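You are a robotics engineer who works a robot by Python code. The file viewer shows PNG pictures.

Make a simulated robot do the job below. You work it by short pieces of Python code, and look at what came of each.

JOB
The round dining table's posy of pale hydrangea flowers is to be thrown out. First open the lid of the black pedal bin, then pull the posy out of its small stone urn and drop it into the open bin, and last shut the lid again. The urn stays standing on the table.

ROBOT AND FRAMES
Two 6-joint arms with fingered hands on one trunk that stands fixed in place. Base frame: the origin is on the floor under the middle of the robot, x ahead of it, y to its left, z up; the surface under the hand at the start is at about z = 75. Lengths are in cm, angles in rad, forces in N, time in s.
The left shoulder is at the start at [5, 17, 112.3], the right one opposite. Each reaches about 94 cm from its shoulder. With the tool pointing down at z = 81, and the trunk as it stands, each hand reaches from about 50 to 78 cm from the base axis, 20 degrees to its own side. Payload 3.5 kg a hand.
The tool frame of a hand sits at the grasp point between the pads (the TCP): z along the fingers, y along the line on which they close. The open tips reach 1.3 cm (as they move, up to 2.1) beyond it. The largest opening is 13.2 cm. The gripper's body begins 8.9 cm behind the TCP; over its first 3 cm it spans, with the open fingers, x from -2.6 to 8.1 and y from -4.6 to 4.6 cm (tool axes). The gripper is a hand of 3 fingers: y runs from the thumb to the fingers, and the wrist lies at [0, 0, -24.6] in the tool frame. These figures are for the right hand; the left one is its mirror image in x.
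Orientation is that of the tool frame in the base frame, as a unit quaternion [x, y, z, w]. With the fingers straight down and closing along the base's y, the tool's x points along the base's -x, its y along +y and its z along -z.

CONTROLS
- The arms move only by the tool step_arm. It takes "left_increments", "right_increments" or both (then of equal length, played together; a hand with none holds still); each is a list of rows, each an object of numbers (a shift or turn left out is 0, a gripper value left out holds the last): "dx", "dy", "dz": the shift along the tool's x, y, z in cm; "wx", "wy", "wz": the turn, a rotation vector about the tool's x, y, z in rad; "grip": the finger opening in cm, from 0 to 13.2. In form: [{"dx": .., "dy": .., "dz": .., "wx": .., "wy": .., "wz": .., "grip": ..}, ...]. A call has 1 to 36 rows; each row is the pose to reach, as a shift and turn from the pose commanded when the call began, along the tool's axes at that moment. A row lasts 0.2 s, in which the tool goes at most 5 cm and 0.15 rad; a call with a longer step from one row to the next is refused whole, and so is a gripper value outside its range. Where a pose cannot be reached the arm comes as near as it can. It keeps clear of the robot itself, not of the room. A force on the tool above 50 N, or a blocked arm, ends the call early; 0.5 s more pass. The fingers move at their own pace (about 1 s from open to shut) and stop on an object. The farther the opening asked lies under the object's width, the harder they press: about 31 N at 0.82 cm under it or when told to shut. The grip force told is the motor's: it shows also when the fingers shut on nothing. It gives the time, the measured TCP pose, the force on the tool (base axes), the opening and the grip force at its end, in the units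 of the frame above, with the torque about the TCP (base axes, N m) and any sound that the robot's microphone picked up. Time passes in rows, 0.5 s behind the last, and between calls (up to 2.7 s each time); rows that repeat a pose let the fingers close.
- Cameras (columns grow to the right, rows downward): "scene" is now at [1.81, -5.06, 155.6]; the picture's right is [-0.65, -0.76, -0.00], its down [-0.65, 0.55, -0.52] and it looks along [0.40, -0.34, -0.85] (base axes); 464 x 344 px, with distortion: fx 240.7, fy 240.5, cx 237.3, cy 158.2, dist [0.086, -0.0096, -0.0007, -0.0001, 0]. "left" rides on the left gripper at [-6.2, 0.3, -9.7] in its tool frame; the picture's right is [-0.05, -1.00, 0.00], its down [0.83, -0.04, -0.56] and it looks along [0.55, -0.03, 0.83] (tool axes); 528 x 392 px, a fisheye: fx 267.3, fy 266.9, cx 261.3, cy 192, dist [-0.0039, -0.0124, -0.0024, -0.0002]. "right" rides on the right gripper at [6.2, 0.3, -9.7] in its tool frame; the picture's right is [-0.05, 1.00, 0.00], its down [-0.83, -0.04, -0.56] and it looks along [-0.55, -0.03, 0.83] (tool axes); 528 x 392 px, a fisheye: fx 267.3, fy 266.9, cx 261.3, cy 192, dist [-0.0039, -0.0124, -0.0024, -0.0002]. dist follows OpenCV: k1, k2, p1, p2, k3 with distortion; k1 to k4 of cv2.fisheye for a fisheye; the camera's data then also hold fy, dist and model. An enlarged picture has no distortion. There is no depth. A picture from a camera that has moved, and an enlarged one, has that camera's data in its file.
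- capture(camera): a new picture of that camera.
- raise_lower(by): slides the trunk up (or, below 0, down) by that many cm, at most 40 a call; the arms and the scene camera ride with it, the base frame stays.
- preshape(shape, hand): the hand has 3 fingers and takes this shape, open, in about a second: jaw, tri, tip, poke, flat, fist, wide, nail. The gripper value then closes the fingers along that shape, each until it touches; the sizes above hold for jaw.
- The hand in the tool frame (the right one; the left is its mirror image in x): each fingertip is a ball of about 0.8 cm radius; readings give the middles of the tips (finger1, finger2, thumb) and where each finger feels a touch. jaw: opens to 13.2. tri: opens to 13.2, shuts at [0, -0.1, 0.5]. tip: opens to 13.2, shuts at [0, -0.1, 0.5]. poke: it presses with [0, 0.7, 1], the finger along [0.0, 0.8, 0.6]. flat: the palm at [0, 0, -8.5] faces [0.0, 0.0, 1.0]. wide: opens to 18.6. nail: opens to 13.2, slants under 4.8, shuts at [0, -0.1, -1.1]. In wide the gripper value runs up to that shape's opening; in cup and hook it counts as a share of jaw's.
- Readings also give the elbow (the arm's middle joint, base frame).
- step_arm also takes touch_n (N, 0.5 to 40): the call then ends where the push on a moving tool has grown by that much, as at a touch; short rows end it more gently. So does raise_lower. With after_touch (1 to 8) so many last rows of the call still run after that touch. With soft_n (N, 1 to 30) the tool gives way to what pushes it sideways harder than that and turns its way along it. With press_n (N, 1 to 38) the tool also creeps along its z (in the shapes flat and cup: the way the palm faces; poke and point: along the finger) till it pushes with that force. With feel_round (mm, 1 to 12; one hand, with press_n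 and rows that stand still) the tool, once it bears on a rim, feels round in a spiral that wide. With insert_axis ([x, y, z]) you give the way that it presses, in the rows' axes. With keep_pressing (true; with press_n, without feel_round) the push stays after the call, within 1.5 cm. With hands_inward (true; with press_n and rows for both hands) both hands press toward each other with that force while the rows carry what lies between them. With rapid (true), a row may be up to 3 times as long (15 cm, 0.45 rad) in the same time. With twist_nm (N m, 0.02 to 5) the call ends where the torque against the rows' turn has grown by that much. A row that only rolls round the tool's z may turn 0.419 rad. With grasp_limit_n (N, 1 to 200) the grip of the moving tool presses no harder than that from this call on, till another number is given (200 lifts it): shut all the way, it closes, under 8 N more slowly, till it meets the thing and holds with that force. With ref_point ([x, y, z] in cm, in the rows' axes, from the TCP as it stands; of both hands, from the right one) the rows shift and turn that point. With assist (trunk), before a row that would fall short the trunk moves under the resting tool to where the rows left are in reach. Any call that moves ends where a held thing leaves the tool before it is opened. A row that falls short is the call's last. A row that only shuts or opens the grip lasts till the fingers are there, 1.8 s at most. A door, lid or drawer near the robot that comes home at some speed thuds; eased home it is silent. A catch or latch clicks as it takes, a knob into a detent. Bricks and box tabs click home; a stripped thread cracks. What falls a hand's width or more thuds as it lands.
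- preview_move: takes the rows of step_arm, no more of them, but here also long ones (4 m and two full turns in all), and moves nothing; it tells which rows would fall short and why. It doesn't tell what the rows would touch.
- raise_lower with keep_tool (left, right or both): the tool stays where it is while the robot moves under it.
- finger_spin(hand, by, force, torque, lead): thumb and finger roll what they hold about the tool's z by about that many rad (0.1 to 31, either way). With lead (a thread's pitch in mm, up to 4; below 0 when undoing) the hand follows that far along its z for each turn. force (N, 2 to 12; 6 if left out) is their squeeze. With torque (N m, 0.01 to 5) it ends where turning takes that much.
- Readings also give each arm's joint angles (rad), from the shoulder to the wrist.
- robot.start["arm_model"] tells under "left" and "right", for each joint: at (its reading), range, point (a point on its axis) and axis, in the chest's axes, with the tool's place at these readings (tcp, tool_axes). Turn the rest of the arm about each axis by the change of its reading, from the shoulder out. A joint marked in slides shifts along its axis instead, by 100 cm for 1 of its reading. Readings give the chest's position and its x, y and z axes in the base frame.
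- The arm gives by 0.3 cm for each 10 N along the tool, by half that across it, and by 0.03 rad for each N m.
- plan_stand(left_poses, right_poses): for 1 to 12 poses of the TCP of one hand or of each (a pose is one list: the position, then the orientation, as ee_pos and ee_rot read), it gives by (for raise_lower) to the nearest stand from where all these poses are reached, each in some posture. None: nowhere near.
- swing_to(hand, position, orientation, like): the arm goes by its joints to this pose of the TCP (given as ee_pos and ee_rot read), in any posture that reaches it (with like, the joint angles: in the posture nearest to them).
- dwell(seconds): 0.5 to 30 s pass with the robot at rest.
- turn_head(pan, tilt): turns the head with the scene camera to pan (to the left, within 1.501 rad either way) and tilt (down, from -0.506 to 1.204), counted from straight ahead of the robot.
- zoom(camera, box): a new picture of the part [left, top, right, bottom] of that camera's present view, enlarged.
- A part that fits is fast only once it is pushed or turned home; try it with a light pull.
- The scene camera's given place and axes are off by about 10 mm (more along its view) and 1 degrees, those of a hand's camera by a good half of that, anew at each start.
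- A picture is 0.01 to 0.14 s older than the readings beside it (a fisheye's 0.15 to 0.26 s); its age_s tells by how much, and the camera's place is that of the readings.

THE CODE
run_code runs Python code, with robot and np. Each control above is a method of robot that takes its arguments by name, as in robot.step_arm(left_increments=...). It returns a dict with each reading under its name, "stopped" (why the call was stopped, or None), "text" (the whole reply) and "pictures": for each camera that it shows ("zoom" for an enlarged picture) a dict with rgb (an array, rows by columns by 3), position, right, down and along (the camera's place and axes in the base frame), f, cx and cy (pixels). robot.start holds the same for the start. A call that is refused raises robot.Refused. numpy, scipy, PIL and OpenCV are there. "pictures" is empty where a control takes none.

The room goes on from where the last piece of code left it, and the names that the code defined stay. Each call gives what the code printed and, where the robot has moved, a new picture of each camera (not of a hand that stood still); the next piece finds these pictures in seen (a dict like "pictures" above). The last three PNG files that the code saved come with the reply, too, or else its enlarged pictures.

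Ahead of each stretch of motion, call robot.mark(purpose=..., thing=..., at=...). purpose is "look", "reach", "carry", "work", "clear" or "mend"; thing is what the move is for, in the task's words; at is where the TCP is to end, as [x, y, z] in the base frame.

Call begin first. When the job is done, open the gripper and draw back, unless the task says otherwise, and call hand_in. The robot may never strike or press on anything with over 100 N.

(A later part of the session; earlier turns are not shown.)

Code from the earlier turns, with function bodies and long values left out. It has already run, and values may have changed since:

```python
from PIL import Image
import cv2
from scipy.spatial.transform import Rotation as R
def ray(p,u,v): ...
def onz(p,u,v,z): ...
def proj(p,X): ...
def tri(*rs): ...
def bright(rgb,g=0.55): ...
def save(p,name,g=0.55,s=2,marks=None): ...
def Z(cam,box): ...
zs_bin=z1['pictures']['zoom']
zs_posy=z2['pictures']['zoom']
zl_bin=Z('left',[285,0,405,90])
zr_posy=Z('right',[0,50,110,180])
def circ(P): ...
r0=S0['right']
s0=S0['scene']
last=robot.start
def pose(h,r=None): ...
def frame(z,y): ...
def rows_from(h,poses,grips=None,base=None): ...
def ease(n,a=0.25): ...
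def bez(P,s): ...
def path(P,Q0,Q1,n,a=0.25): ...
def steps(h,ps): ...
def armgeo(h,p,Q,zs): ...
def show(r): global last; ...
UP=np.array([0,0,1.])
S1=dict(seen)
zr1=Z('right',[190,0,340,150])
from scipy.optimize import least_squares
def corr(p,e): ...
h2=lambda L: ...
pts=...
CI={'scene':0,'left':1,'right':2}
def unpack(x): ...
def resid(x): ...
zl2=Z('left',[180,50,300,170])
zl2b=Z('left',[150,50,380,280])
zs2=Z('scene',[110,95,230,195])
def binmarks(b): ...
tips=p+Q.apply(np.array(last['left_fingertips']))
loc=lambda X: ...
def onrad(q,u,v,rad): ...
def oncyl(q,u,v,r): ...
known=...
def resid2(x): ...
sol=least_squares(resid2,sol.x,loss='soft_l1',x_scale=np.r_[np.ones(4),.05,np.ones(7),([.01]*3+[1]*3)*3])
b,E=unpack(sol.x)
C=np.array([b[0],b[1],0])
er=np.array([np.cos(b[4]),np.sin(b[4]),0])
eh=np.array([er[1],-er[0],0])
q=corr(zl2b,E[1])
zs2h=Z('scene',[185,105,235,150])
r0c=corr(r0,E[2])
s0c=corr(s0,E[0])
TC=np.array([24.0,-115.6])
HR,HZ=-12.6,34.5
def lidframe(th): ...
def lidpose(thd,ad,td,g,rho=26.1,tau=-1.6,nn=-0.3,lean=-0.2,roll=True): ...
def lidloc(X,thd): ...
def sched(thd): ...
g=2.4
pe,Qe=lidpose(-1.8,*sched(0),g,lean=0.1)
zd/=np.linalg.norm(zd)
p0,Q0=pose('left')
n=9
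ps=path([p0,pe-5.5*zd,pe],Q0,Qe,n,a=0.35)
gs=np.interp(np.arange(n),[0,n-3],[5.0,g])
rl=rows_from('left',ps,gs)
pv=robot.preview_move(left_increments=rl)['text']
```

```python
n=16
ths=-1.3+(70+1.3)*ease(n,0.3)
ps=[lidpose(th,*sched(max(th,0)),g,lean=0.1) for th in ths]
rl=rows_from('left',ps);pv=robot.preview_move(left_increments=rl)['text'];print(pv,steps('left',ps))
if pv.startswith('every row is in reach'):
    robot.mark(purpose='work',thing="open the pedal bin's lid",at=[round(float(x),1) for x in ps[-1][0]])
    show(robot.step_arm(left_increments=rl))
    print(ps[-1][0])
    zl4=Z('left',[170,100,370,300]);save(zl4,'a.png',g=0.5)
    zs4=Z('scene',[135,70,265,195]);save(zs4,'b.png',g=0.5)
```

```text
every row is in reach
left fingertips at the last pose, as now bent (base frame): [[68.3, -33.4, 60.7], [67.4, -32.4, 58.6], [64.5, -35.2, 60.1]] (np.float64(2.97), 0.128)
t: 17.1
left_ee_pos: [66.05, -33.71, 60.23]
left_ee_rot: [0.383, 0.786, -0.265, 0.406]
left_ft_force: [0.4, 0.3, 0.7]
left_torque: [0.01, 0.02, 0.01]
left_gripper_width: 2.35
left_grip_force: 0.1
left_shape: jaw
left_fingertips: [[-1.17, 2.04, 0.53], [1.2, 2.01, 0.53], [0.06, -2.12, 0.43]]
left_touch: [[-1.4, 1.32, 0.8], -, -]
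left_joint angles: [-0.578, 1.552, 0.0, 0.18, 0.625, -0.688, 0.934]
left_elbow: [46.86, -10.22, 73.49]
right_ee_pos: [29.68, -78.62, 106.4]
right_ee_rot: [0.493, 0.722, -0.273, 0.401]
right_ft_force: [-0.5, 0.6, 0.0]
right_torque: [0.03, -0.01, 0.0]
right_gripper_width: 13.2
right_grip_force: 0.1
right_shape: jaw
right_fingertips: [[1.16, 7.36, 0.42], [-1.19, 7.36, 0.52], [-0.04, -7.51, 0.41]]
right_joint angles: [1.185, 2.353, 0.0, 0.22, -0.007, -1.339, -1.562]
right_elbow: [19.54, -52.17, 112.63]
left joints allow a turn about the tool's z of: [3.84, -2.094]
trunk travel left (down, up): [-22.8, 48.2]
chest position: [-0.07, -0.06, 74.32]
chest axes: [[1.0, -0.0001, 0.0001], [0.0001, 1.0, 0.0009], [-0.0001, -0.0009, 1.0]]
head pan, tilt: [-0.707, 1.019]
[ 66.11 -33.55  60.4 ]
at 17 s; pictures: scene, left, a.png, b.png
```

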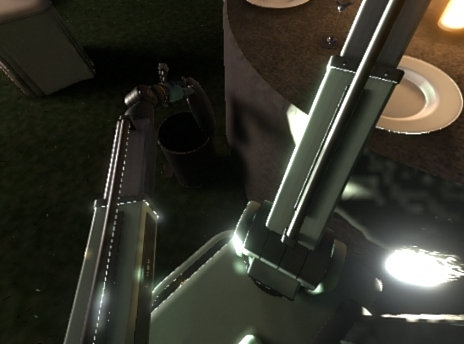

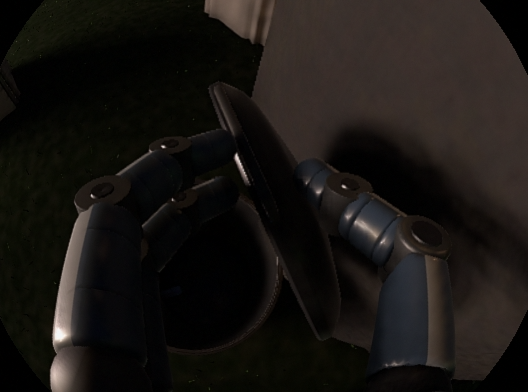

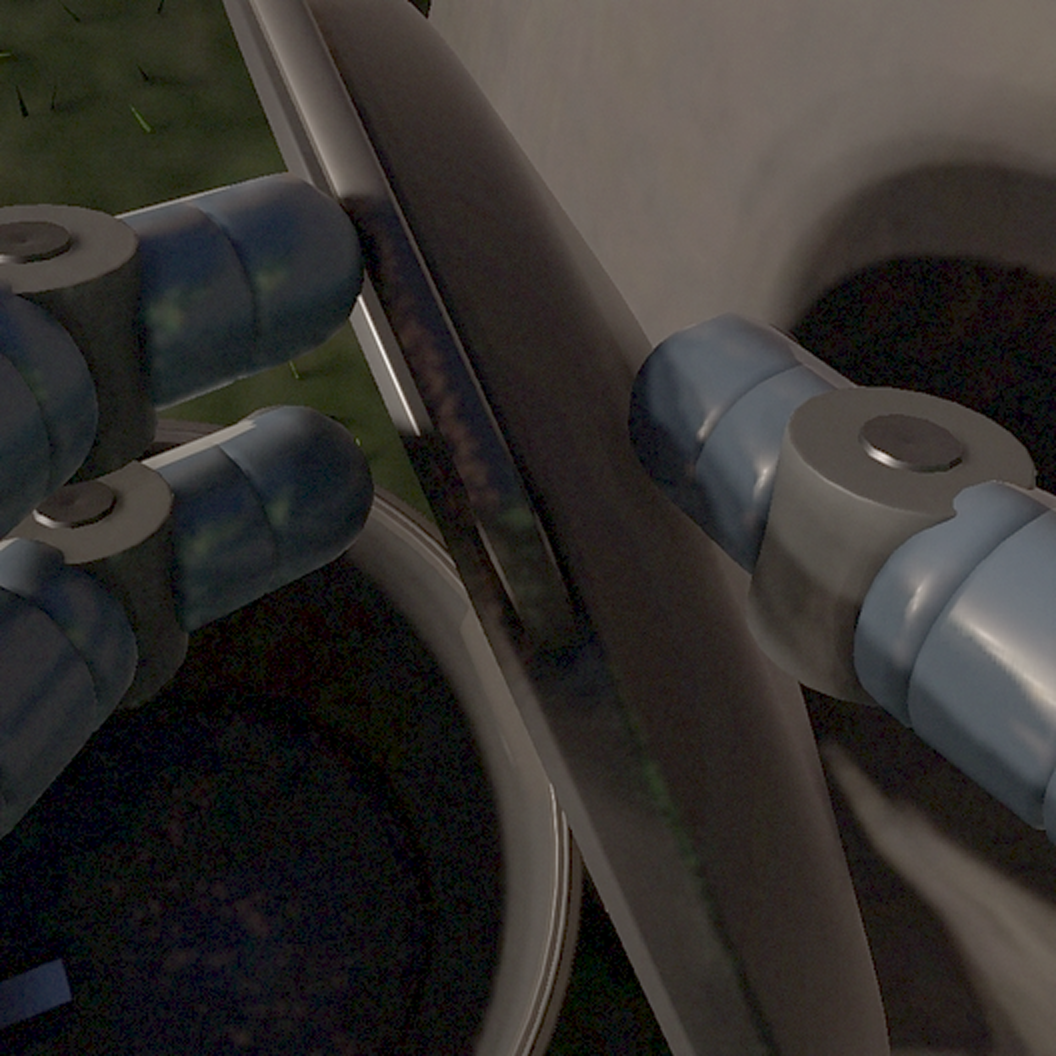

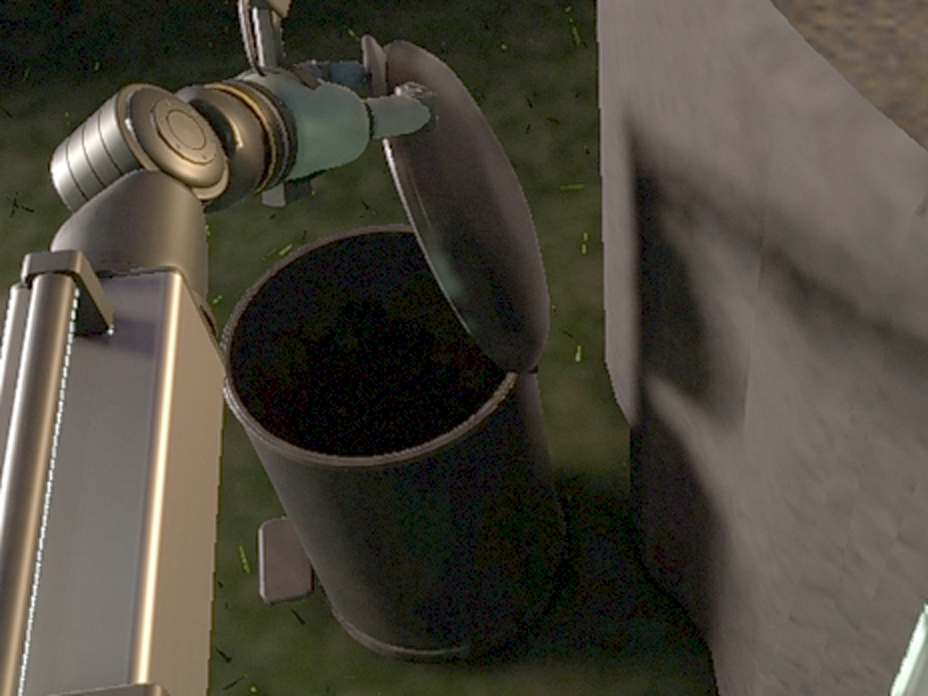

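```python
S4=dict(seen)
p,Q=pose('left');T=p+Q.apply(np.array(last['left_fingertips']+[last['left_touch'][0]]))
print(np.array([lidloc(x,70) for x in T]))
def lidmarks(thd,hr=HR,hz=HZ):
    r_,n_=lidframe(np.radians(thd));H=C+hr*er+hz*UP;t=np.linspace(0,6.283,70)
    f=lambda rad,tau,z:H+(rad-hr)*r_+tau*eh+(z-hz)*n_
    return [([f(12.54*np.cos(x),12.54*np.sin(x),34.5) for x in t],(255,0,0)),([f(12.54*np.cos(x),12.54*np.sin(x),35.45) for x in t],(255,0,255)),
            ([f(14.47,s,35.35) for s in np.linspace(-3.18,3.18,7)]+[f(14.47,s,34.99) for s in np.linspace(-3.18,3.18,7)]+[f(12.13,s,35.35) for s in (-3.18,3.18)],(255,255,0)),
            (C+np.c_[12.54*np.cos(t),12.54*np.sin(t),0*t+34.4],(0,255,0)),(C+np.c_[12.54*np.cos(t),12.54*np.sin(t),0*t+0.5],(0,255,0))]
zl4b=Z('left',[130,60,420,360])
save(corr(zl4b,E[1]),'a.png',g=0.45,marks=lidmarks(71.5)+[(T,(0,255,255))]);save(corr(zs4,E[0]),'b.png',g=0.5,marks=lidmarks(71.5)+[(T,(0,255,255))])
```

```text
[[27.63 -0.31  0.74]
 [25.86 -1.56 -0.22]
 [25.9  -2.72  3.91]
 [27.48 -0.28  1.53]]
at 17 s; pictures: a.png, b.png
```

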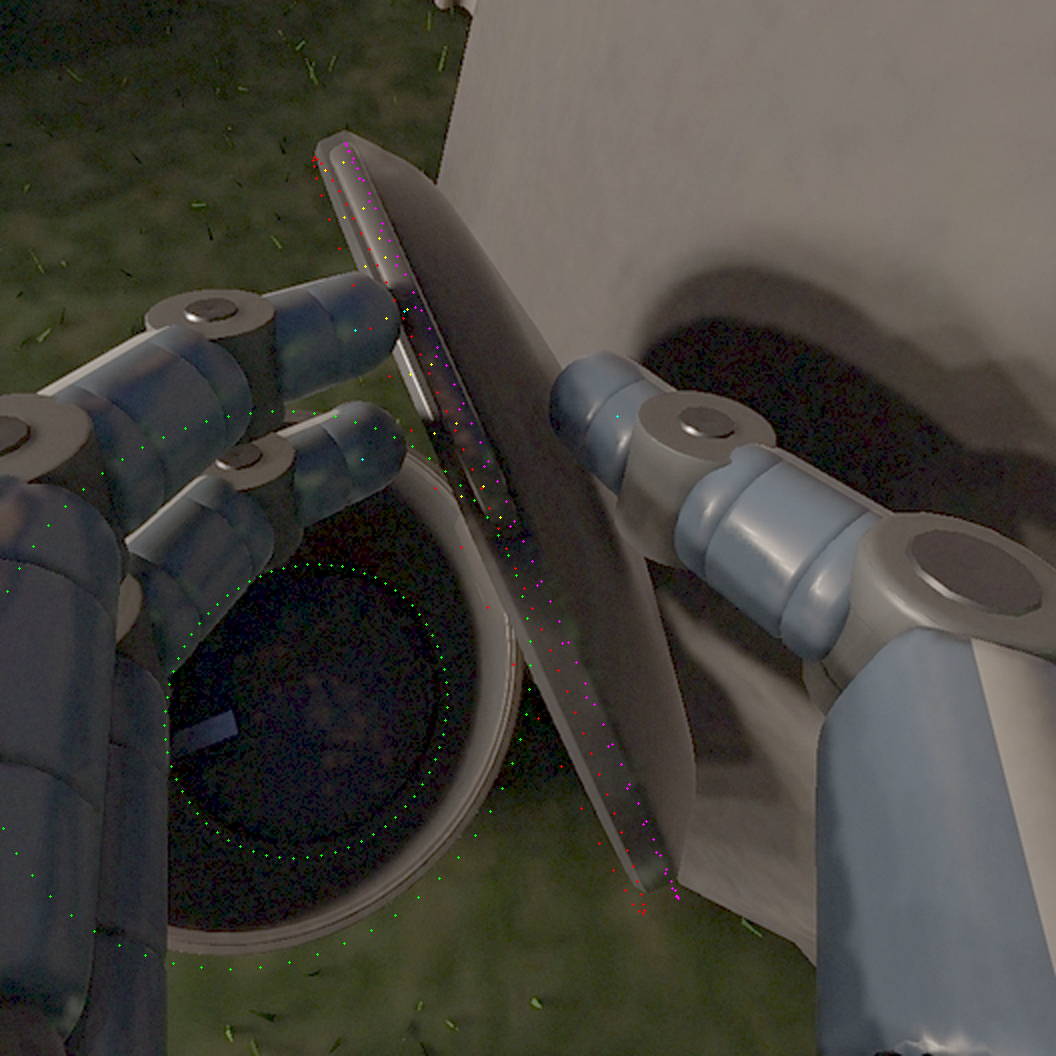

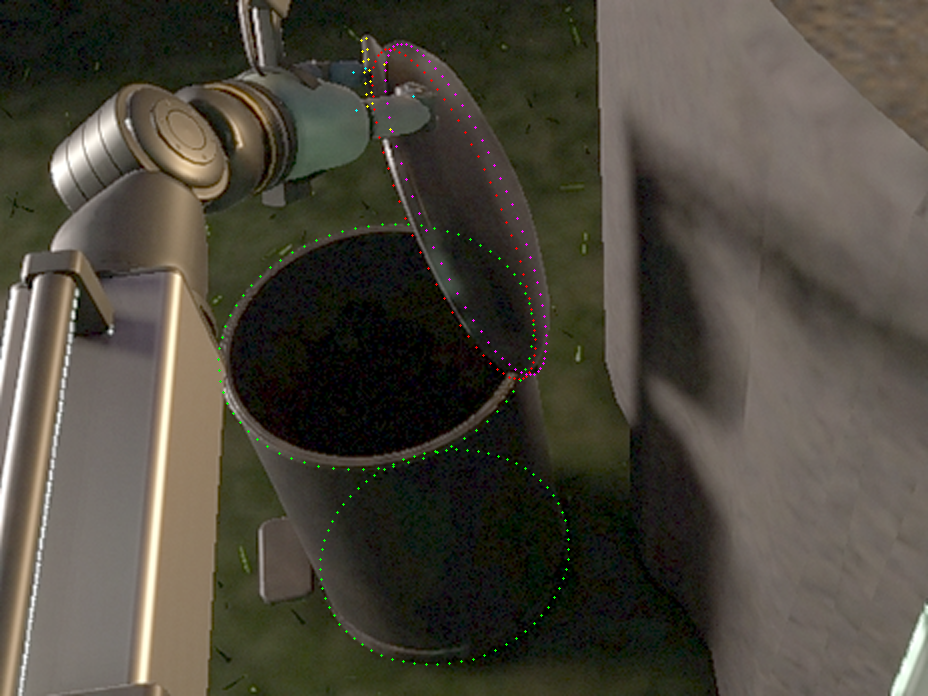

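```python
n=9
ths=70+21*np.arange(1,n+1)/n
def sched2(thd): return 40,np.interp(thd,[70,100],[sched(70)[1],-20])
ps=[lidpose(th,*sched2(th),g,rho=26.0,lean=0.1) for th in ths]
rl=rows_from('left',ps);pv=robot.preview_move(left_increments=rl)['text'];print(pv,steps('left',ps),armgeo('left',*ps[-1],74.3))
if pv.startswith('every row is in reach'):
    robot.mark(purpose='work',thing="open the pedal bin's lid",at=[round(float(x),1) for x in ps[-1][0]])
    show(robot.step_arm(left_increments=rl,touch_n=2.5))
    print(ps[-1][0])
    zl5=Z('left',[130,60,420,360]);zs5=Z('scene',[135,70,265,195])
    save(corr(zl5,E[1]),'a.png',g=0.45,marks=lidmarks(93));save(corr(zs5,E[0]),'b.png',g=0.5,marks=lidmarks(93))
```

```text
every row is in reach
left fingertips at the last pose, as now bent (base frame): [[63.1, -41.9, 62.2], [62.7, -40.3, 60.4], [59.2, -42.8, 60.5]] (np.float64(1.08), 0.043) {'w': array([ 49.1, -26.3,  76.5]), 'L': np.float64(61.9), 'pitch': 2, 'yaw': -44, 'bend': 41, 'tab': np.float64(18.3)}
t: 21.4
left_ee_pos: [60.81, -41.65, 61.13]
left_ee_rot: [0.507, 0.741, -0.135, 0.419]
left_ft_force: [0.7, -0.4, 0.3]
left_torque: [-0.02, 0.01, -0.01]
left_gripper_width: 2.38
left_grip_force: 0.1
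left_shape: jaw
left_fingertips: [[-1.27, 2.1, 0.56], [1.2, 2.01, 0.53], [0.06, -2.12, 0.43]]
left_joint angles: [-0.775, 1.602, 0.0, 0.197, 0.169, -0.703, 1.07]
left_elbow: [41.88, -19.31, 76.26]
right_ee_pos: [29.74, -78.65, 106.26]
right_ee_rot: [0.492, 0.722, -0.273, 0.402]
right_ft_force: [-0.2, -0.4, 0.1]
right_torque: [-0.03, -0.01, 0.0]
right_gripper_width: 13.2
right_grip_force: 0.1
right_shape: jaw
right_fingertips: [[1.16, 7.36, 0.42], [-1.19, 7.36, 0.52], [-0.04, -7.51, 0.41]]
right_joint angles: [1.187, 2.353, 0.0, 0.22, -0.007, -1.339, -1.562]
right_elbow: [19.54, -52.17, 112.63]
left joints allow a turn about the tool's z of: [4.014, -1.92]
trunk travel left (down, up): [-22.8, 48.2]
chest position: [-0.08, -0.07, 74.32]
chest axes: [[1.0, 0.0, 0.0002], [0.0, 1.0, 0.0011], [-0.0002, -0.0011, 1.0]]
head pan, tilt: [-0.707, 1.019]
[ 60.86 -41.68  61.25]
at 21 s; pictures: scene, left, a.png, b.png
```

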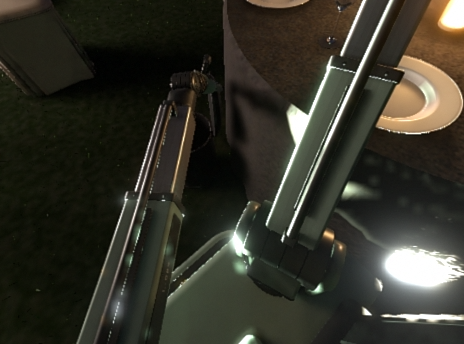

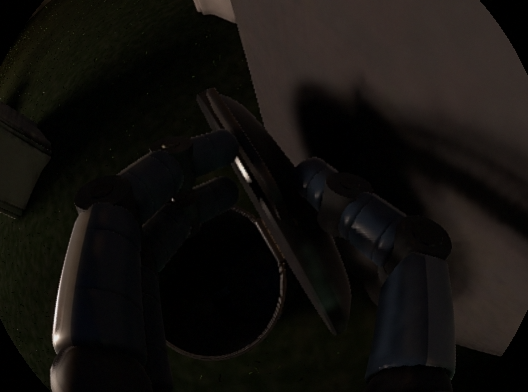

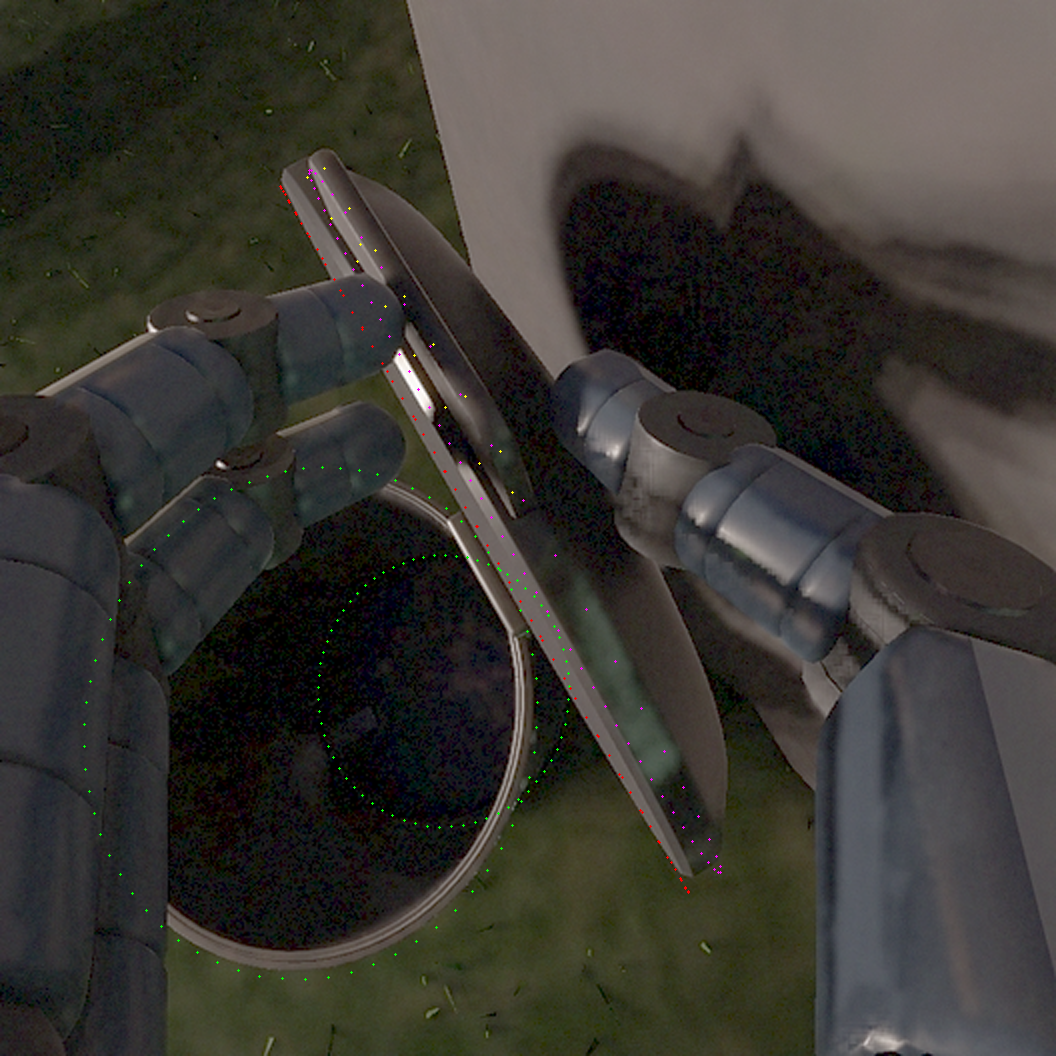

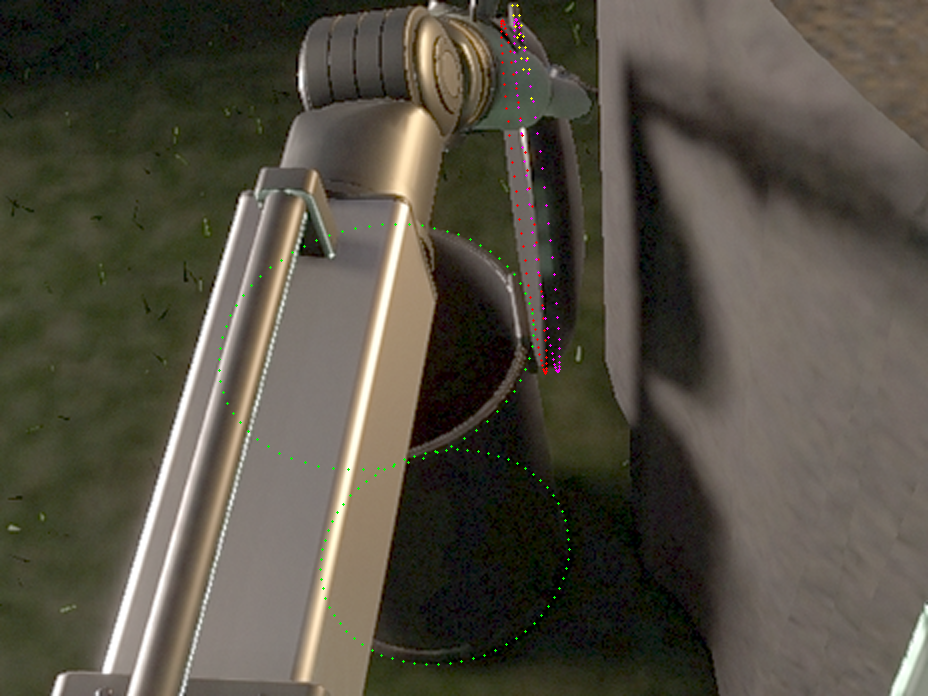

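```python
zr1c=corr(zr1,E[2]);zsp=corr(zs_posy,E[0]);zrp=corr(zr_posy,E[2])
print('foot',tri(ray(zsp,170,270),ray(zrp,507/2,803/2)))
print('florets');
for L in pts: print(tri(*[ray(corr(p,E[CI[cam]]),u,v) for cam,p,u,v in L]))
sil=[(zsp,h2([(276,262),(290,240),(315,195),(375,153),(435,127),(470,116),(545,125),(580,170),(612,210),(639,265),(590,340),(560,385),(490,420),(438,436),(385,395),(345,343),(285,303)])),
     (zr1c,h2([(345,193),(320,200),(235,270),(140,400),(128,490),(165,735),(275,860),(320,925),(410,975),(480,995),(565,995),(640,960),(780,820),(875,720),(917,575),(900,465),(850,430),(650,375),(585,312),(540,275)]))]
G=np.stack(np.meshgrid(np.arange(22,48,.4),np.arange(-108,-82,.4),np.arange(84,106,.4),indexing='ij'),-1).reshape(-1,3)
ok=np.ones(len(G),bool)
from matplotlib.path import Path
for p,poly in sil: ok&=Path(poly).contains_points(proj(p,G))
V=G[ok];print(V.min(0),V.max(0))
# urn rim
for z in (87,88,89,90,91):
    print(z,circ([onz(zr1c,u/2,v/2,z) for u,v in [(345,255),(420,228),(500,221),(580,237),(650,275),(682,320),(686,370)]]),circ([onz(zsp,u/2,v/2,z) for u,v in [(333,345),(335,370),(355,395),(390,412),(430,420)]]),circ([onz(zrp,u/2,v/2,z) for u,v in [(235,735),(290,768),(340,820),(375,875),(378,900),(365,915)]]))
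zl1p=corr(S1['left'],E[1])
o,d=ray(zr1c,128/2,490/2);o2,d2=ray(zr1c,917/2,575/2);o3,d3=ray(zr1c,520/2,995/2)
ax=np.array([0.36,-0.933,0]);
for dist in (23,25,27): print(dist,o+d*dist/(d@ax),o+d2*dist/(d2@ax),o+d3*dist/(d3@ax),np.linalg.norm(d*dist/(d@ax)-d2*dist/(d2@ax)))
print(o)
```

```text
foot (array([ 35.45, -93.98,  76.91]), [0.01, 0.01])
florets
(array([ 40.96, -89.83,  94.98]), [0.25, 0.15, 0.15])
(array([ 30.11, -87.99,  93.82]), [0.03, 0.05, 0.06])
(array([ 33.08, -91.53,  98.72]), [0.07, 0.07])
(array([ 35.55, -88.74,  94.67]), [0.1, 0.09, 0.04])
(array([ 31.92, -90.14,  96.29]), [0.01, 0.01])
Traceback (most recent call last):
  File "code18", line 10, in <module>
    from matplotlib.path import Path
ModuleNotFoundError: No module named 'matplotlib'
at 21 s; pictures: none, as the robot has not moved
```

```python
def inside(poly,uv):
    m=np.zeros((1200,1200),np.uint8);cv2.fillPoly(m,[(np.array(poly)*2).astype(np.int32)],1)
    k=(uv*2).round().astype(int);g_=(k>=0).all(1)&(k<1200).all(1);o=np.zeros(len(uv),bool);o[g_]=m[k[g_,1],k[g_,0]]>0;return o
ok=np.ones(len(G),bool)
for p,poly in sil: ok&=inside(poly,proj(p,G))
V=G[ok];print(V.min(0),V.max(0))
for z in (87,88,89,90,91):
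    print(z,circ([onz(zr1c,u/2,v/2,z) for u,v in [(345,255),(420,228),(500,221),(580,237),(650,275),(682,320),(686,370)]]),circ([onz(zsp,u/2,v/2,z) for u,v in [(333,345),(335,370),(355,395),(390,412),(430,420)]]),circ([onz(zrp,u/2,v/2,z) for u,v in [(235,735),(290,768),(340,820),(375,875),(378,900),(365,915)]]))
o,d=ray(zr1c,128/2,490/2);o2,d2=ray(zr1c,917/2,575/2);o3,d3=ray(zr1c,520/2,995/2)
ax=np.array([0.36,-0.933,0]);
for dist in (21,23,25,27): print(dist,o+d*dist/(d@ax),o+d2*dist/(d2@ax),o+d3*dist/(d3@ax),np.linalg.norm(d*dist/(d@ax)-d2*dist/(d2@ax)))
print(o)
zlp=robot.capture(camera='right')['pictures']['right']
zr2=Z('right',[190,0,340,150]);save(zr2,'a.png',g=0.6)
```

```text
[  27.6 -108.    84. ] [ 47.6 -82.4 103.6]
87 (array([ 36.77, -97.55]), 4.73) (array([ 36.62, -96.77]), 4.45) (array([ 35.72, -97.56]), 4.87)
88 (array([ 36.21, -96.01]), 4.48) (array([ 36.12, -95.43]), 4.39) (array([ 35.67, -96.06]), 4.7)
89 (array([ 35.65, -94.46]), 4.24) (array([ 35.63, -94.09]), 4.33) (array([ 35.62, -94.55]), 4.53)
90 (array([ 35.09, -92.92]), 4.0) (array([ 35.13, -92.76]), 4.26) (array([ 35.57, -93.05]), 4.36)
91 (array([ 34.53, -91.38]), 3.75) (array([ 34.64, -91.42]), 4.2) (array([ 35.51, -91.55]), 4.19)
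21 [ 28.15 -89.32  94.96] [ 39.07 -85.11  96.83] [ 33.36 -87.31 102.76] 11.860038713284213
23 [ 28.36 -91.39  93.87] [ 40.33 -86.77  95.92] [ 34.07 -89.18 102.42] 12.989566209787473
25 [ 28.57 -93.45  92.79] [ 41.58 -88.43  95.02] [ 34.78 -91.05 102.07] 14.119093706290734
27 [ 28.78 -95.51  91.7 ] [ 42.83 -90.09  94.11] [ 35.49 -92.92 101.73] 15.248621202793988
[ 25.92 -67.68 106.36]
at 21 s; pictures: a.png
```

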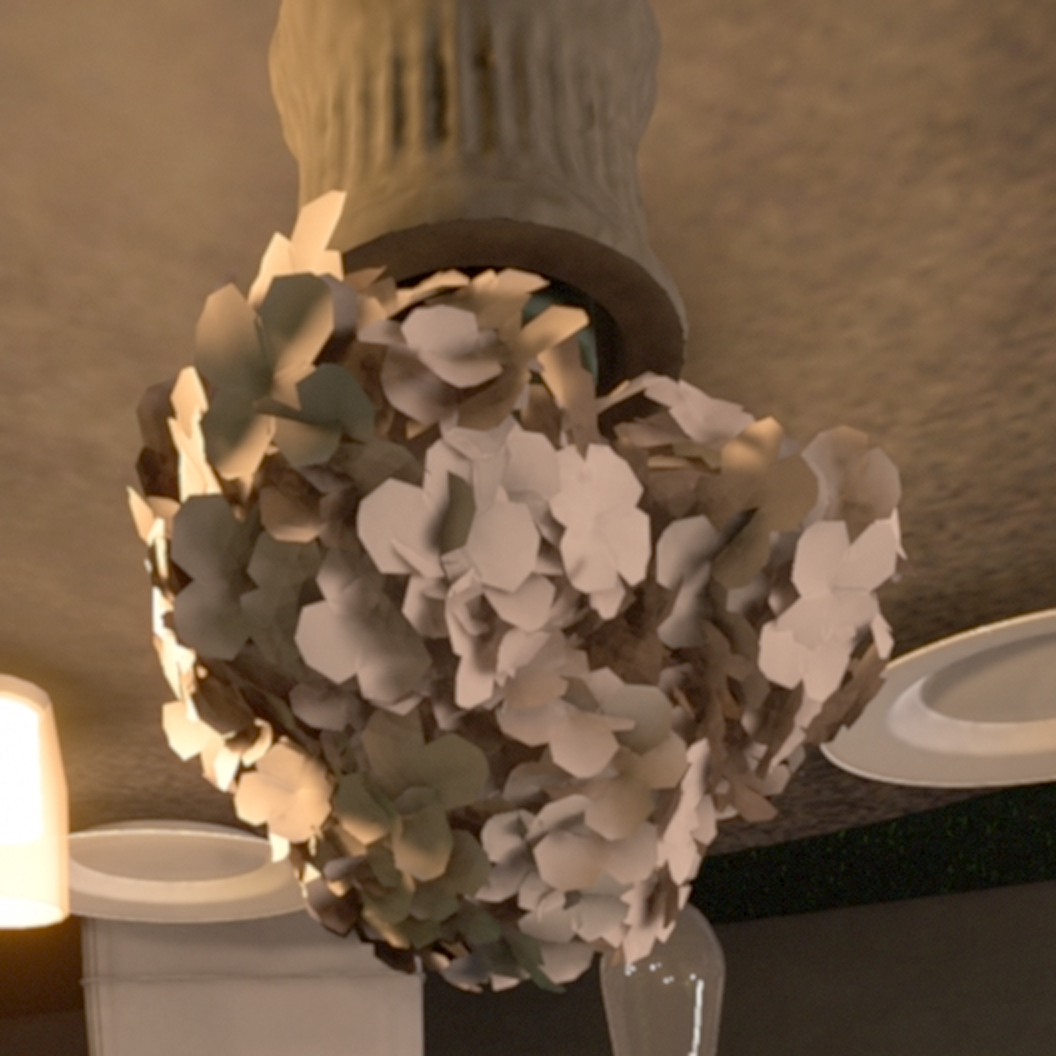

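```python
im=S1['left']['rgb'][245:315,295:365]
Image.fromarray(cv2.resize(bright(im,0.6),None,fx=12,fy=12,interpolation=cv2.INTER_CUBIC)).save('a.png')
sil3=sil+[(zrp,h2([(0,623),(90,625),(185,680),(250,705),(310,810),(350,905),(392,975),(392,1020),(270,1042),(160,1025),(0,997)]))]
def ell(x):
    c=x[:3];A=np.diag(1/np.array([x[3],x[4],x[5]]))@R.from_rotvec([0,0,x[6]]).as_matrix().T;out=[]
    for p,poly in sil3:
        for u,v in poly:
            o,d=ray(p,u,v);o2=A@(o-c);d2=A@d;d2/=np.linalg.norm(d2);out.append((np.linalg.norm(np.cross(o2,d2))-1)*7)
    return np.r_[out,(x[3]-x[4])*0.2,x[6]*0.1]
s=least_squares(ell,[35.6,-94,95,7,7,6,0.3]);print(s.x,np.std(s.fun))
print('in left S1',(proj(zl1p,[s.x[:3],[35.6,-94.3,89.1]])-[295,245]+.5)*12)
print('glass foot',onz(zrp,880/2,790/2,76),[onz(zrp,686/2,825/2,z) for z in (94,95,96,97)])
print('candle',onz(s0c,772/2,228/2,76),[onz(zsp,770/2,545/2,z) for z in (88,90,92,94)])
```

```text
[ 35.73 -93.94  94.81   7.72   8.45   6.09   0.85] 0.6332220905349375
Traceback (most recent call last):
  File "code20", line 12, in <module>
    print('in left S1',(proj(zl1p,[s.x[:3],[35.6,-94.3,89.1]])-[295,245]+.5)*12)
                             ^^^^
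NameError: name 'zl1p' is not defined
at 21 s; pictures: a.png
```

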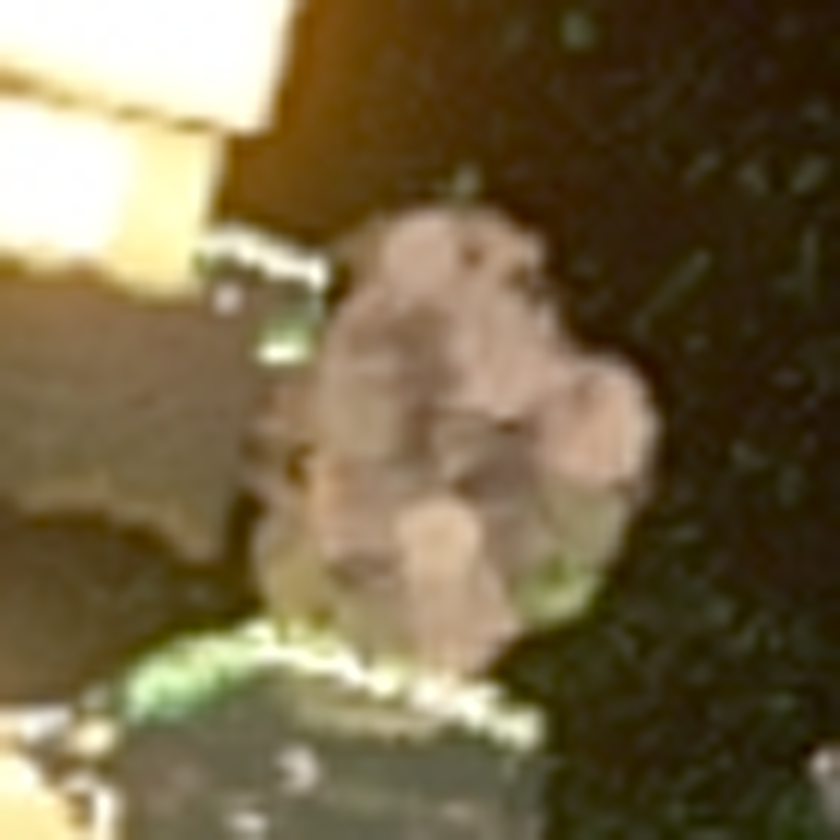

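```python
print('glass foot',onz(zrp,880/2,790/2,76),[onz(zrp,686/2,825/2,z) for z in (94,95,96,97)])
print('candle',onz(s0c,772/2,228/2,76),[onz(zsp,770/2,545/2,z) for z in (88,90,92,94)])
p0,Q0=pose('left');zt=Q0.apply([0,0,1]);n=12
park=np.array([62,-8,69.]);Qp=R.from_rotvec([0,0,0.35])*Q0
ps=path([p0,p0-8*zt+[0,0,3],p0-13*zt+[2,6,2],park],Q0,Qp,n,a=0.35)
for p,Q in ps[:6]: print([lidloc(x,93.3).round(1).tolist() for x in p+Q.apply(np.array(last['left_fingertips']))])
print(armgeo('left',*ps[-1],74.3))
rl=rows_from('left',ps);pv=robot.preview_move(left_increments=rl)['text'];print(pv,steps('left',ps))
```

```text
glass foot [ 35.99 -68.7   76.  ] [array([ 35.98, -70.1 ,  94.  ]), array([ 35.89, -69.38,  95.  ]), array([ 35.81, -68.66,  96.  ]), array([ 35.73, -67.94,  97.  ])]
candle [ 16.76 -98.84  76.  ] [array([ 16.33, -96.73,  88.  ]), array([ 15.91, -94.02,  90.  ]), array([ 15.5 , -91.31,  92.  ]), array([ 15.09, -88.6 ,  94.  ])]
[[28.0, -0.7, -0.5], [26.1, -1.9, -1.5], [26.3, -3.5, 2.5]]
[[29.1, -1.6, -1.0], [27.2, -2.8, -1.9], [27.4, -4.4, 2.0]]
[[31.2, -3.5, -2.3], [29.3, -4.7, -3.3], [29.5, -6.2, 0.8]]
[[33.4, -6.1, -5.0], [31.5, -7.4, -5.9], [31.7, -8.7, -1.8]]
[[34.8, -8.7, -8.8], [32.9, -10.0, -9.6], [33.1, -11.2, -5.5]]
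[[35.4, -10.9, -13.0], [33.5, -12.3, -13.8], [33.7, -13.2, -9.6]]
{'w': array([45.5,  2.4, 84.1]), 'L': np.float64(44.2), 'pitch': 13, 'yaw': -20, 'bend': 52, 'tab': np.float64(45.4)}
every row is in reach
left fingertips at the last pose, as now bent (base frame): [[64.4, -7.5, 70.2], [63.5, -6.1, 68.4], [61.2, -9.7, 68.4]] (np.float64(4.71), 0.044)
at 21 s; pictures: scene
```

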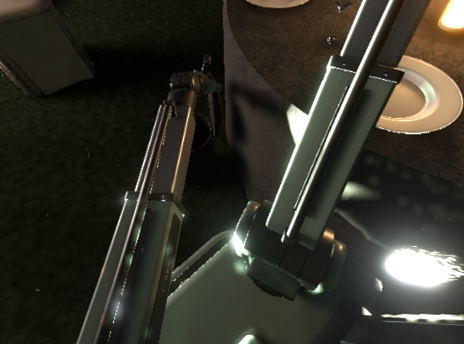

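```python
park=np.array([64,-8,69.])
ps=path([p0,p0-8*zt+[0,0,3],p0-13*zt+[3,6,2],park],Q0,Qp,13,a=0.35)
rl=rows_from('left',ps)
robot.mark(purpose='clear',thing="the pedal bin's lid",at=[float(x) for x in park])
show(robot.step_arm(left_increments=rl))
zs6=Z('scene',[135,70,265,195]);save(corr(zs6,E[0]),'b.png',g=0.5,marks=lidmarks(93))
```

```text
t: 24.4
left_ee_pos: [64.21, -7.94, 69.22]
left_ee_rot: [0.372, 0.817, -0.062, 0.436]
left_ft_force: [-0.1, 0.0, -0.3]
left_torque: [-0.05, 0.01, -0.01]
left_gripper_width: 2.38
left_grip_force: 0.1
left_shape: jaw
left_fingertips: [[-1.27, 2.1, 0.56], [1.2, 2.01, 0.53], [0.06, -2.12, 0.43]]
left_joint angles: [-0.326, 1.785, 0.0, 0.042, 0.244, -0.904, 0.981]
left_elbow: [38.38, 5.86, 82.27]
right_ee_pos: [29.75, -78.61, 106.29]
right_ee_rot: [0.493, 0.722, -0.273, 0.401]
right_ft_force: [-0.3, 0.4, 0.3]
right_torque: [-0.03, 0.0, -0.01]
right_gripper_width: 13.2
right_grip_force: 0.0
right_shape: jaw
right_fingertips: [[1.16, 7.36, 0.42], [-1.19, 7.36, 0.52], [-0.04, -7.51, 0.41]]
right_joint angles: [1.185, 2.353, 0.0, 0.22, -0.007, -1.339, -1.562]
right_elbow: [19.54, -52.17, 112.63]
left joints allow a turn about the tool's z of: [4.014, -1.92]
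trunk travel left (down, up): [-22.8, 48.2]
chest position: [-0.08, -0.04, 74.32]
chest axes: [[1.0, 0.0, 0.0002], [0.0, 1.0, 0.0007], [-0.0002, -0.0007, 1.0]]
head pan, tilt: [-0.707, 1.019]
at 24 s; pictures: scene, left, b.png
```

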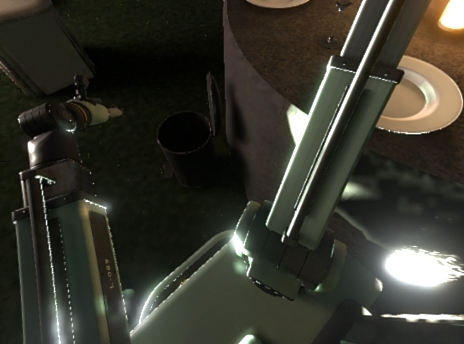

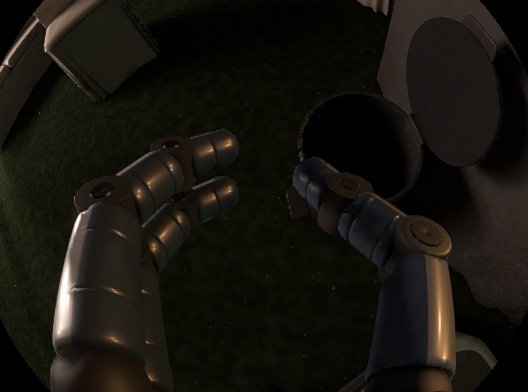

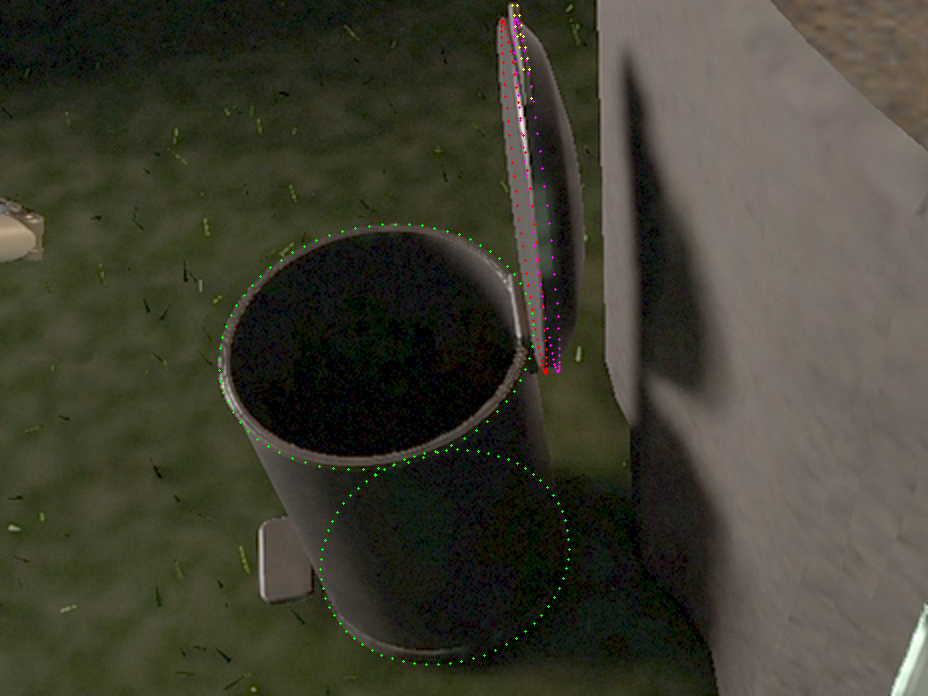

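```python
zl6=Z('left',[290,5,520,235]);S6=dict(seen)
yaw=np.radians(-68.3);pt=np.radians(26)
zG=np.array([np.cos(yaw)*np.cos(pt),np.sin(yaw)*np.cos(pt),-np.sin(pt)]);yG=np.array([-np.sin(yaw),np.cos(yaw),0])
QG=frame(zG,yG);pG=np.array([35.8,-94.3,94.6]);print(pG@np.array([0.933,0.36,0]),armgeo('right',pG,QG,89.3),armgeo('right',pG+[0,0,13],QG,89.3))
robot.mark(purpose='reach',thing='the posy of hydrangea flowers',at=[float(x) for x in pG])
r=robot.raise_lower(by=15,keep_tool='right');print(r['stopped'],r['right_ee_pos'])
show(robot.preshape(shape='wide',hand='right'))
p0,Q0=pose('right');pre=pG-8*zG
ps=path([p0,pre-3*zG,pre],Q0,QG,7,a=0.4)
rr=rows_from('right',ps,[18.6]*7);pv=robot.preview_move(right_increments=rr)['text'];print(pv,steps('right',ps))
if pv.startswith('every row is in reach'):
    show(robot.step_arm(right_increments=rr))
    c7=robot.capture(camera='right')['pictures']['right'];save(c7,'a.png',g=0.6)
```

```text
-0.5465999999999953 {'w': array([ 27.6, -73.8, 105.4]), 'L': np.float64(63.2), 'pitch': 15, 'yaw': -68, 'bend': 41, 'tab': np.float64(-32.6)} {'w': array([ 27.6, -73.8, 118.4]), 'L': np.float64(67.7), 'pitch': 25, 'yaw': -68, 'bend': 51, 'tab': np.float64(-32.6)}
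None [29.74, -78.61, 106.24]
t: 28.2
left_ee_pos: [64.3, -8.05, 84.04]
left_ee_rot: [0.372, 0.817, -0.062, 0.435]
left_ft_force: [0.2, 0.1, -0.1]
left_torque: [0.0, 0.03, -0.01]
left_gripper_width: 2.38
left_grip_force: 0.1
left_shape: jaw
left_fingertips: [[-1.27, 2.1, 0.56], [1.2, 2.01, 0.53], [0.06, -2.12, 0.43]]
left_joint angles: [-0.326, 1.791, 0.0, 0.044, 0.243, -0.909, 0.984]
left_elbow: [38.43, 5.37, 97.02]
right_ee_pos: [29.74, -78.61, 106.28]
right_ee_rot: [0.493, 0.722, -0.273, 0.401]
right_ft_force: [0.5, -0.2, -0.9]
right_torque: [0.01, 0.03, -0.01]
right_gripper_width: 18.42
right_grip_force: 0.0
right_shape: wide
right_fingertips: [[1.18, 10.09, -1.15], [-1.2, 10.05, -1.19], [0.03, -10.14, -1.5]]
right_joint angles: [1.187, 2.159, 0.0, 0.126, -0.009, -1.145, -1.56]
right_elbow: [18.85, -51.42, 113.85]
trunk travel left (down, up): [-37.8, 33.2]
chest position: [-0.07, -0.12, 89.15]
chest axes: [[1.0, 0.0, 0.0002], [0.0, 1.0, 0.0007], [-0.0002, -0.0007, 1.0]]
head pan, tilt: [-0.707, 1.019]
every row is in reach
right fingertips at the last pose, as now bent (base frame): [[41.9, -82.4, 97.6], [42.3, -83.4, 99.7], [23.1, -90.2, 98.8]] (np.float64(2.96), 0.024)
t: 30.0
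left_ee_pos: [64.31, -8.06, 84.05]
left_ee_rot: [0.372, 0.817, -0.062, 0.435]
left_ft_force: [-0.6, 0.8, 0.0]
left_torque: [-0.01, 0.02, 0.0]
left_gripper_width: 2.38
left_grip_force: 0.0
left_shape: jaw
left_fingertips: [[-1.27, 2.1, 0.56], [1.2, 2.01, 0.53], [0.06, -2.12, 0.43]]
left_joint angles: [-0.326, 1.791, 0.0, 0.044, 0.243, -0.909, 0.984]
left_elbow: [38.43, 5.37, 97.02]
right_ee_pos: [33.22, -87.62, 98.08]
right_ee_rot: [0.475, 0.703, -0.297, 0.438]
right_ft_force: [-0.8, 0.0, -0.4]
right_torque: [-0.01, 0.02, -0.01]
right_gripper_width: 18.56
right_grip_force: 0.0
right_shape: wide
right_fingertips: [[1.21, 10.14, -1.18], [-1.28, 10.13, -1.14], [0.04, -10.26, -1.59]]
right_joint angles: [1.192, 1.925, 0.0, 0.154, 0.002, -0.81, -1.574]
right_elbow: [21.47, -58.06, 105.53]
right joints allow a turn about the tool's z of: [4.538, -1.396]
trunk travel left (down, up): [-37.8, 33.2]
chest position: [-0.07, -0.13, 89.15]
chest axes: [[1.0, 0.0, 0.0002], [0.0, 1.0, 0.0008], [-0.0002, -0.0008, 1.0]]
head pan, tilt: [-0.707, 1.019]
at 30 s; pictures: scene, right, left, a.png
```

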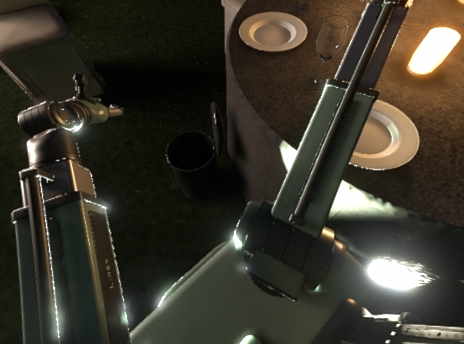

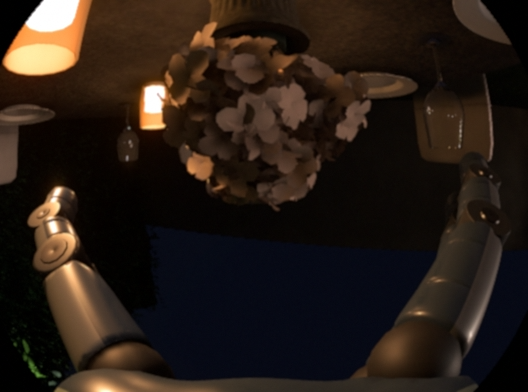

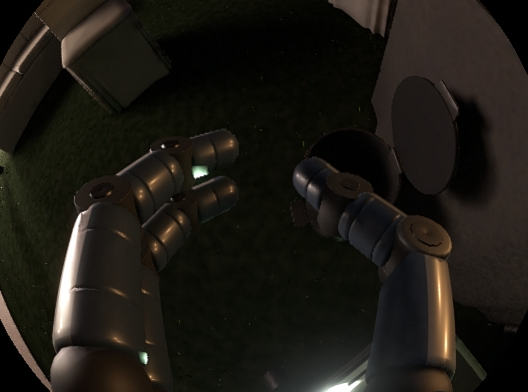

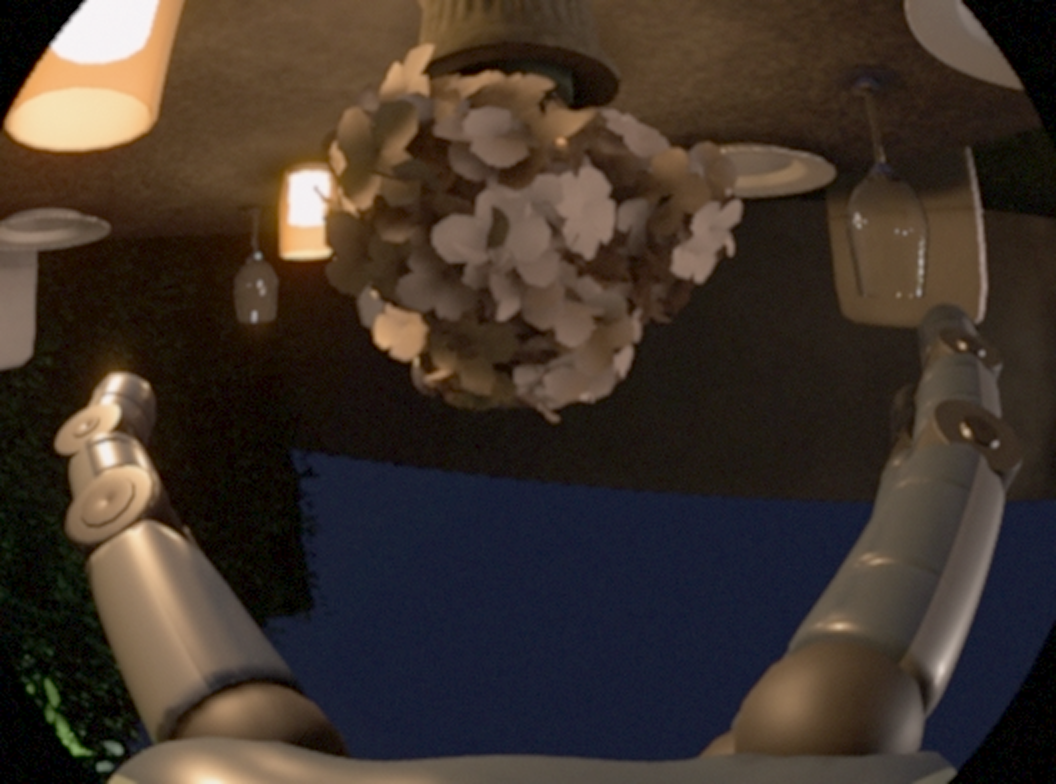

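```python
c7c=corr(c7,E[2]);zr2c=corr(zr2,E[2])
for (u1,v1),(u2,v2) in [((497,228),(457,520)),((588,205),(600,520)),((712,240),(832,598)),((400,332),(283,795)),((495,132),(452,342)),((508,298),(478,675)),((375,145),(272,385)),((555,420),(562,993)),((432,44),(345,190))]:
    X,e=tri(ray(c7c,u1/2,v1/2),ray(zr2c,u2/2,v2/2));print(X,e,QG.inv().apply(X-pG))
p,Q=pose('right');print(proj(c7c,p+Q.apply(np.array(last['right_fingertips'])))*2)
zr7=Z('right',[150,0,380,225]);save(zr7,'a.png',g=0.55)
```

```text
[ 32.96 -88.78  95.07] [0.04, 0.04] [ 2.29 -0.6  -5.76]
[ 35.9  -89.75  94.19] [0.05, 0.05] [ 2.2   1.78 -3.59]
[ 40.62 -90.03  94.89] [0.02, 0.02] [ 0.7   6.06 -2.09]
[ 31.3  -95.19  97.56] [0.09, 0.09] [-2.29 -4.51 -2.05]
[ 32.61 -87.64  93.05] [0.05, 0.05] [ 4.62 -0.5  -5.94]
[ 33.83 -90.64  96.7 ] [0.01, 0.01] [-0.08 -0.48 -4.63]
[ 30.27 -90.09  92.61] [0.04, 0.04] [ 4.4  -3.58 -4.48]
[ 37.15 -95.42 101.3 ] [0.01, 0.01] [-6.7   0.84 -1.55]
[ 31.52 -89.35  89.86] [0.06, 0.06] [ 6.97 -2.15 -3.48]
[[950.76 328.18]
 [919.58 411.75]
 [119.84 408.02]]
at 30 s; pictures: a.png
```

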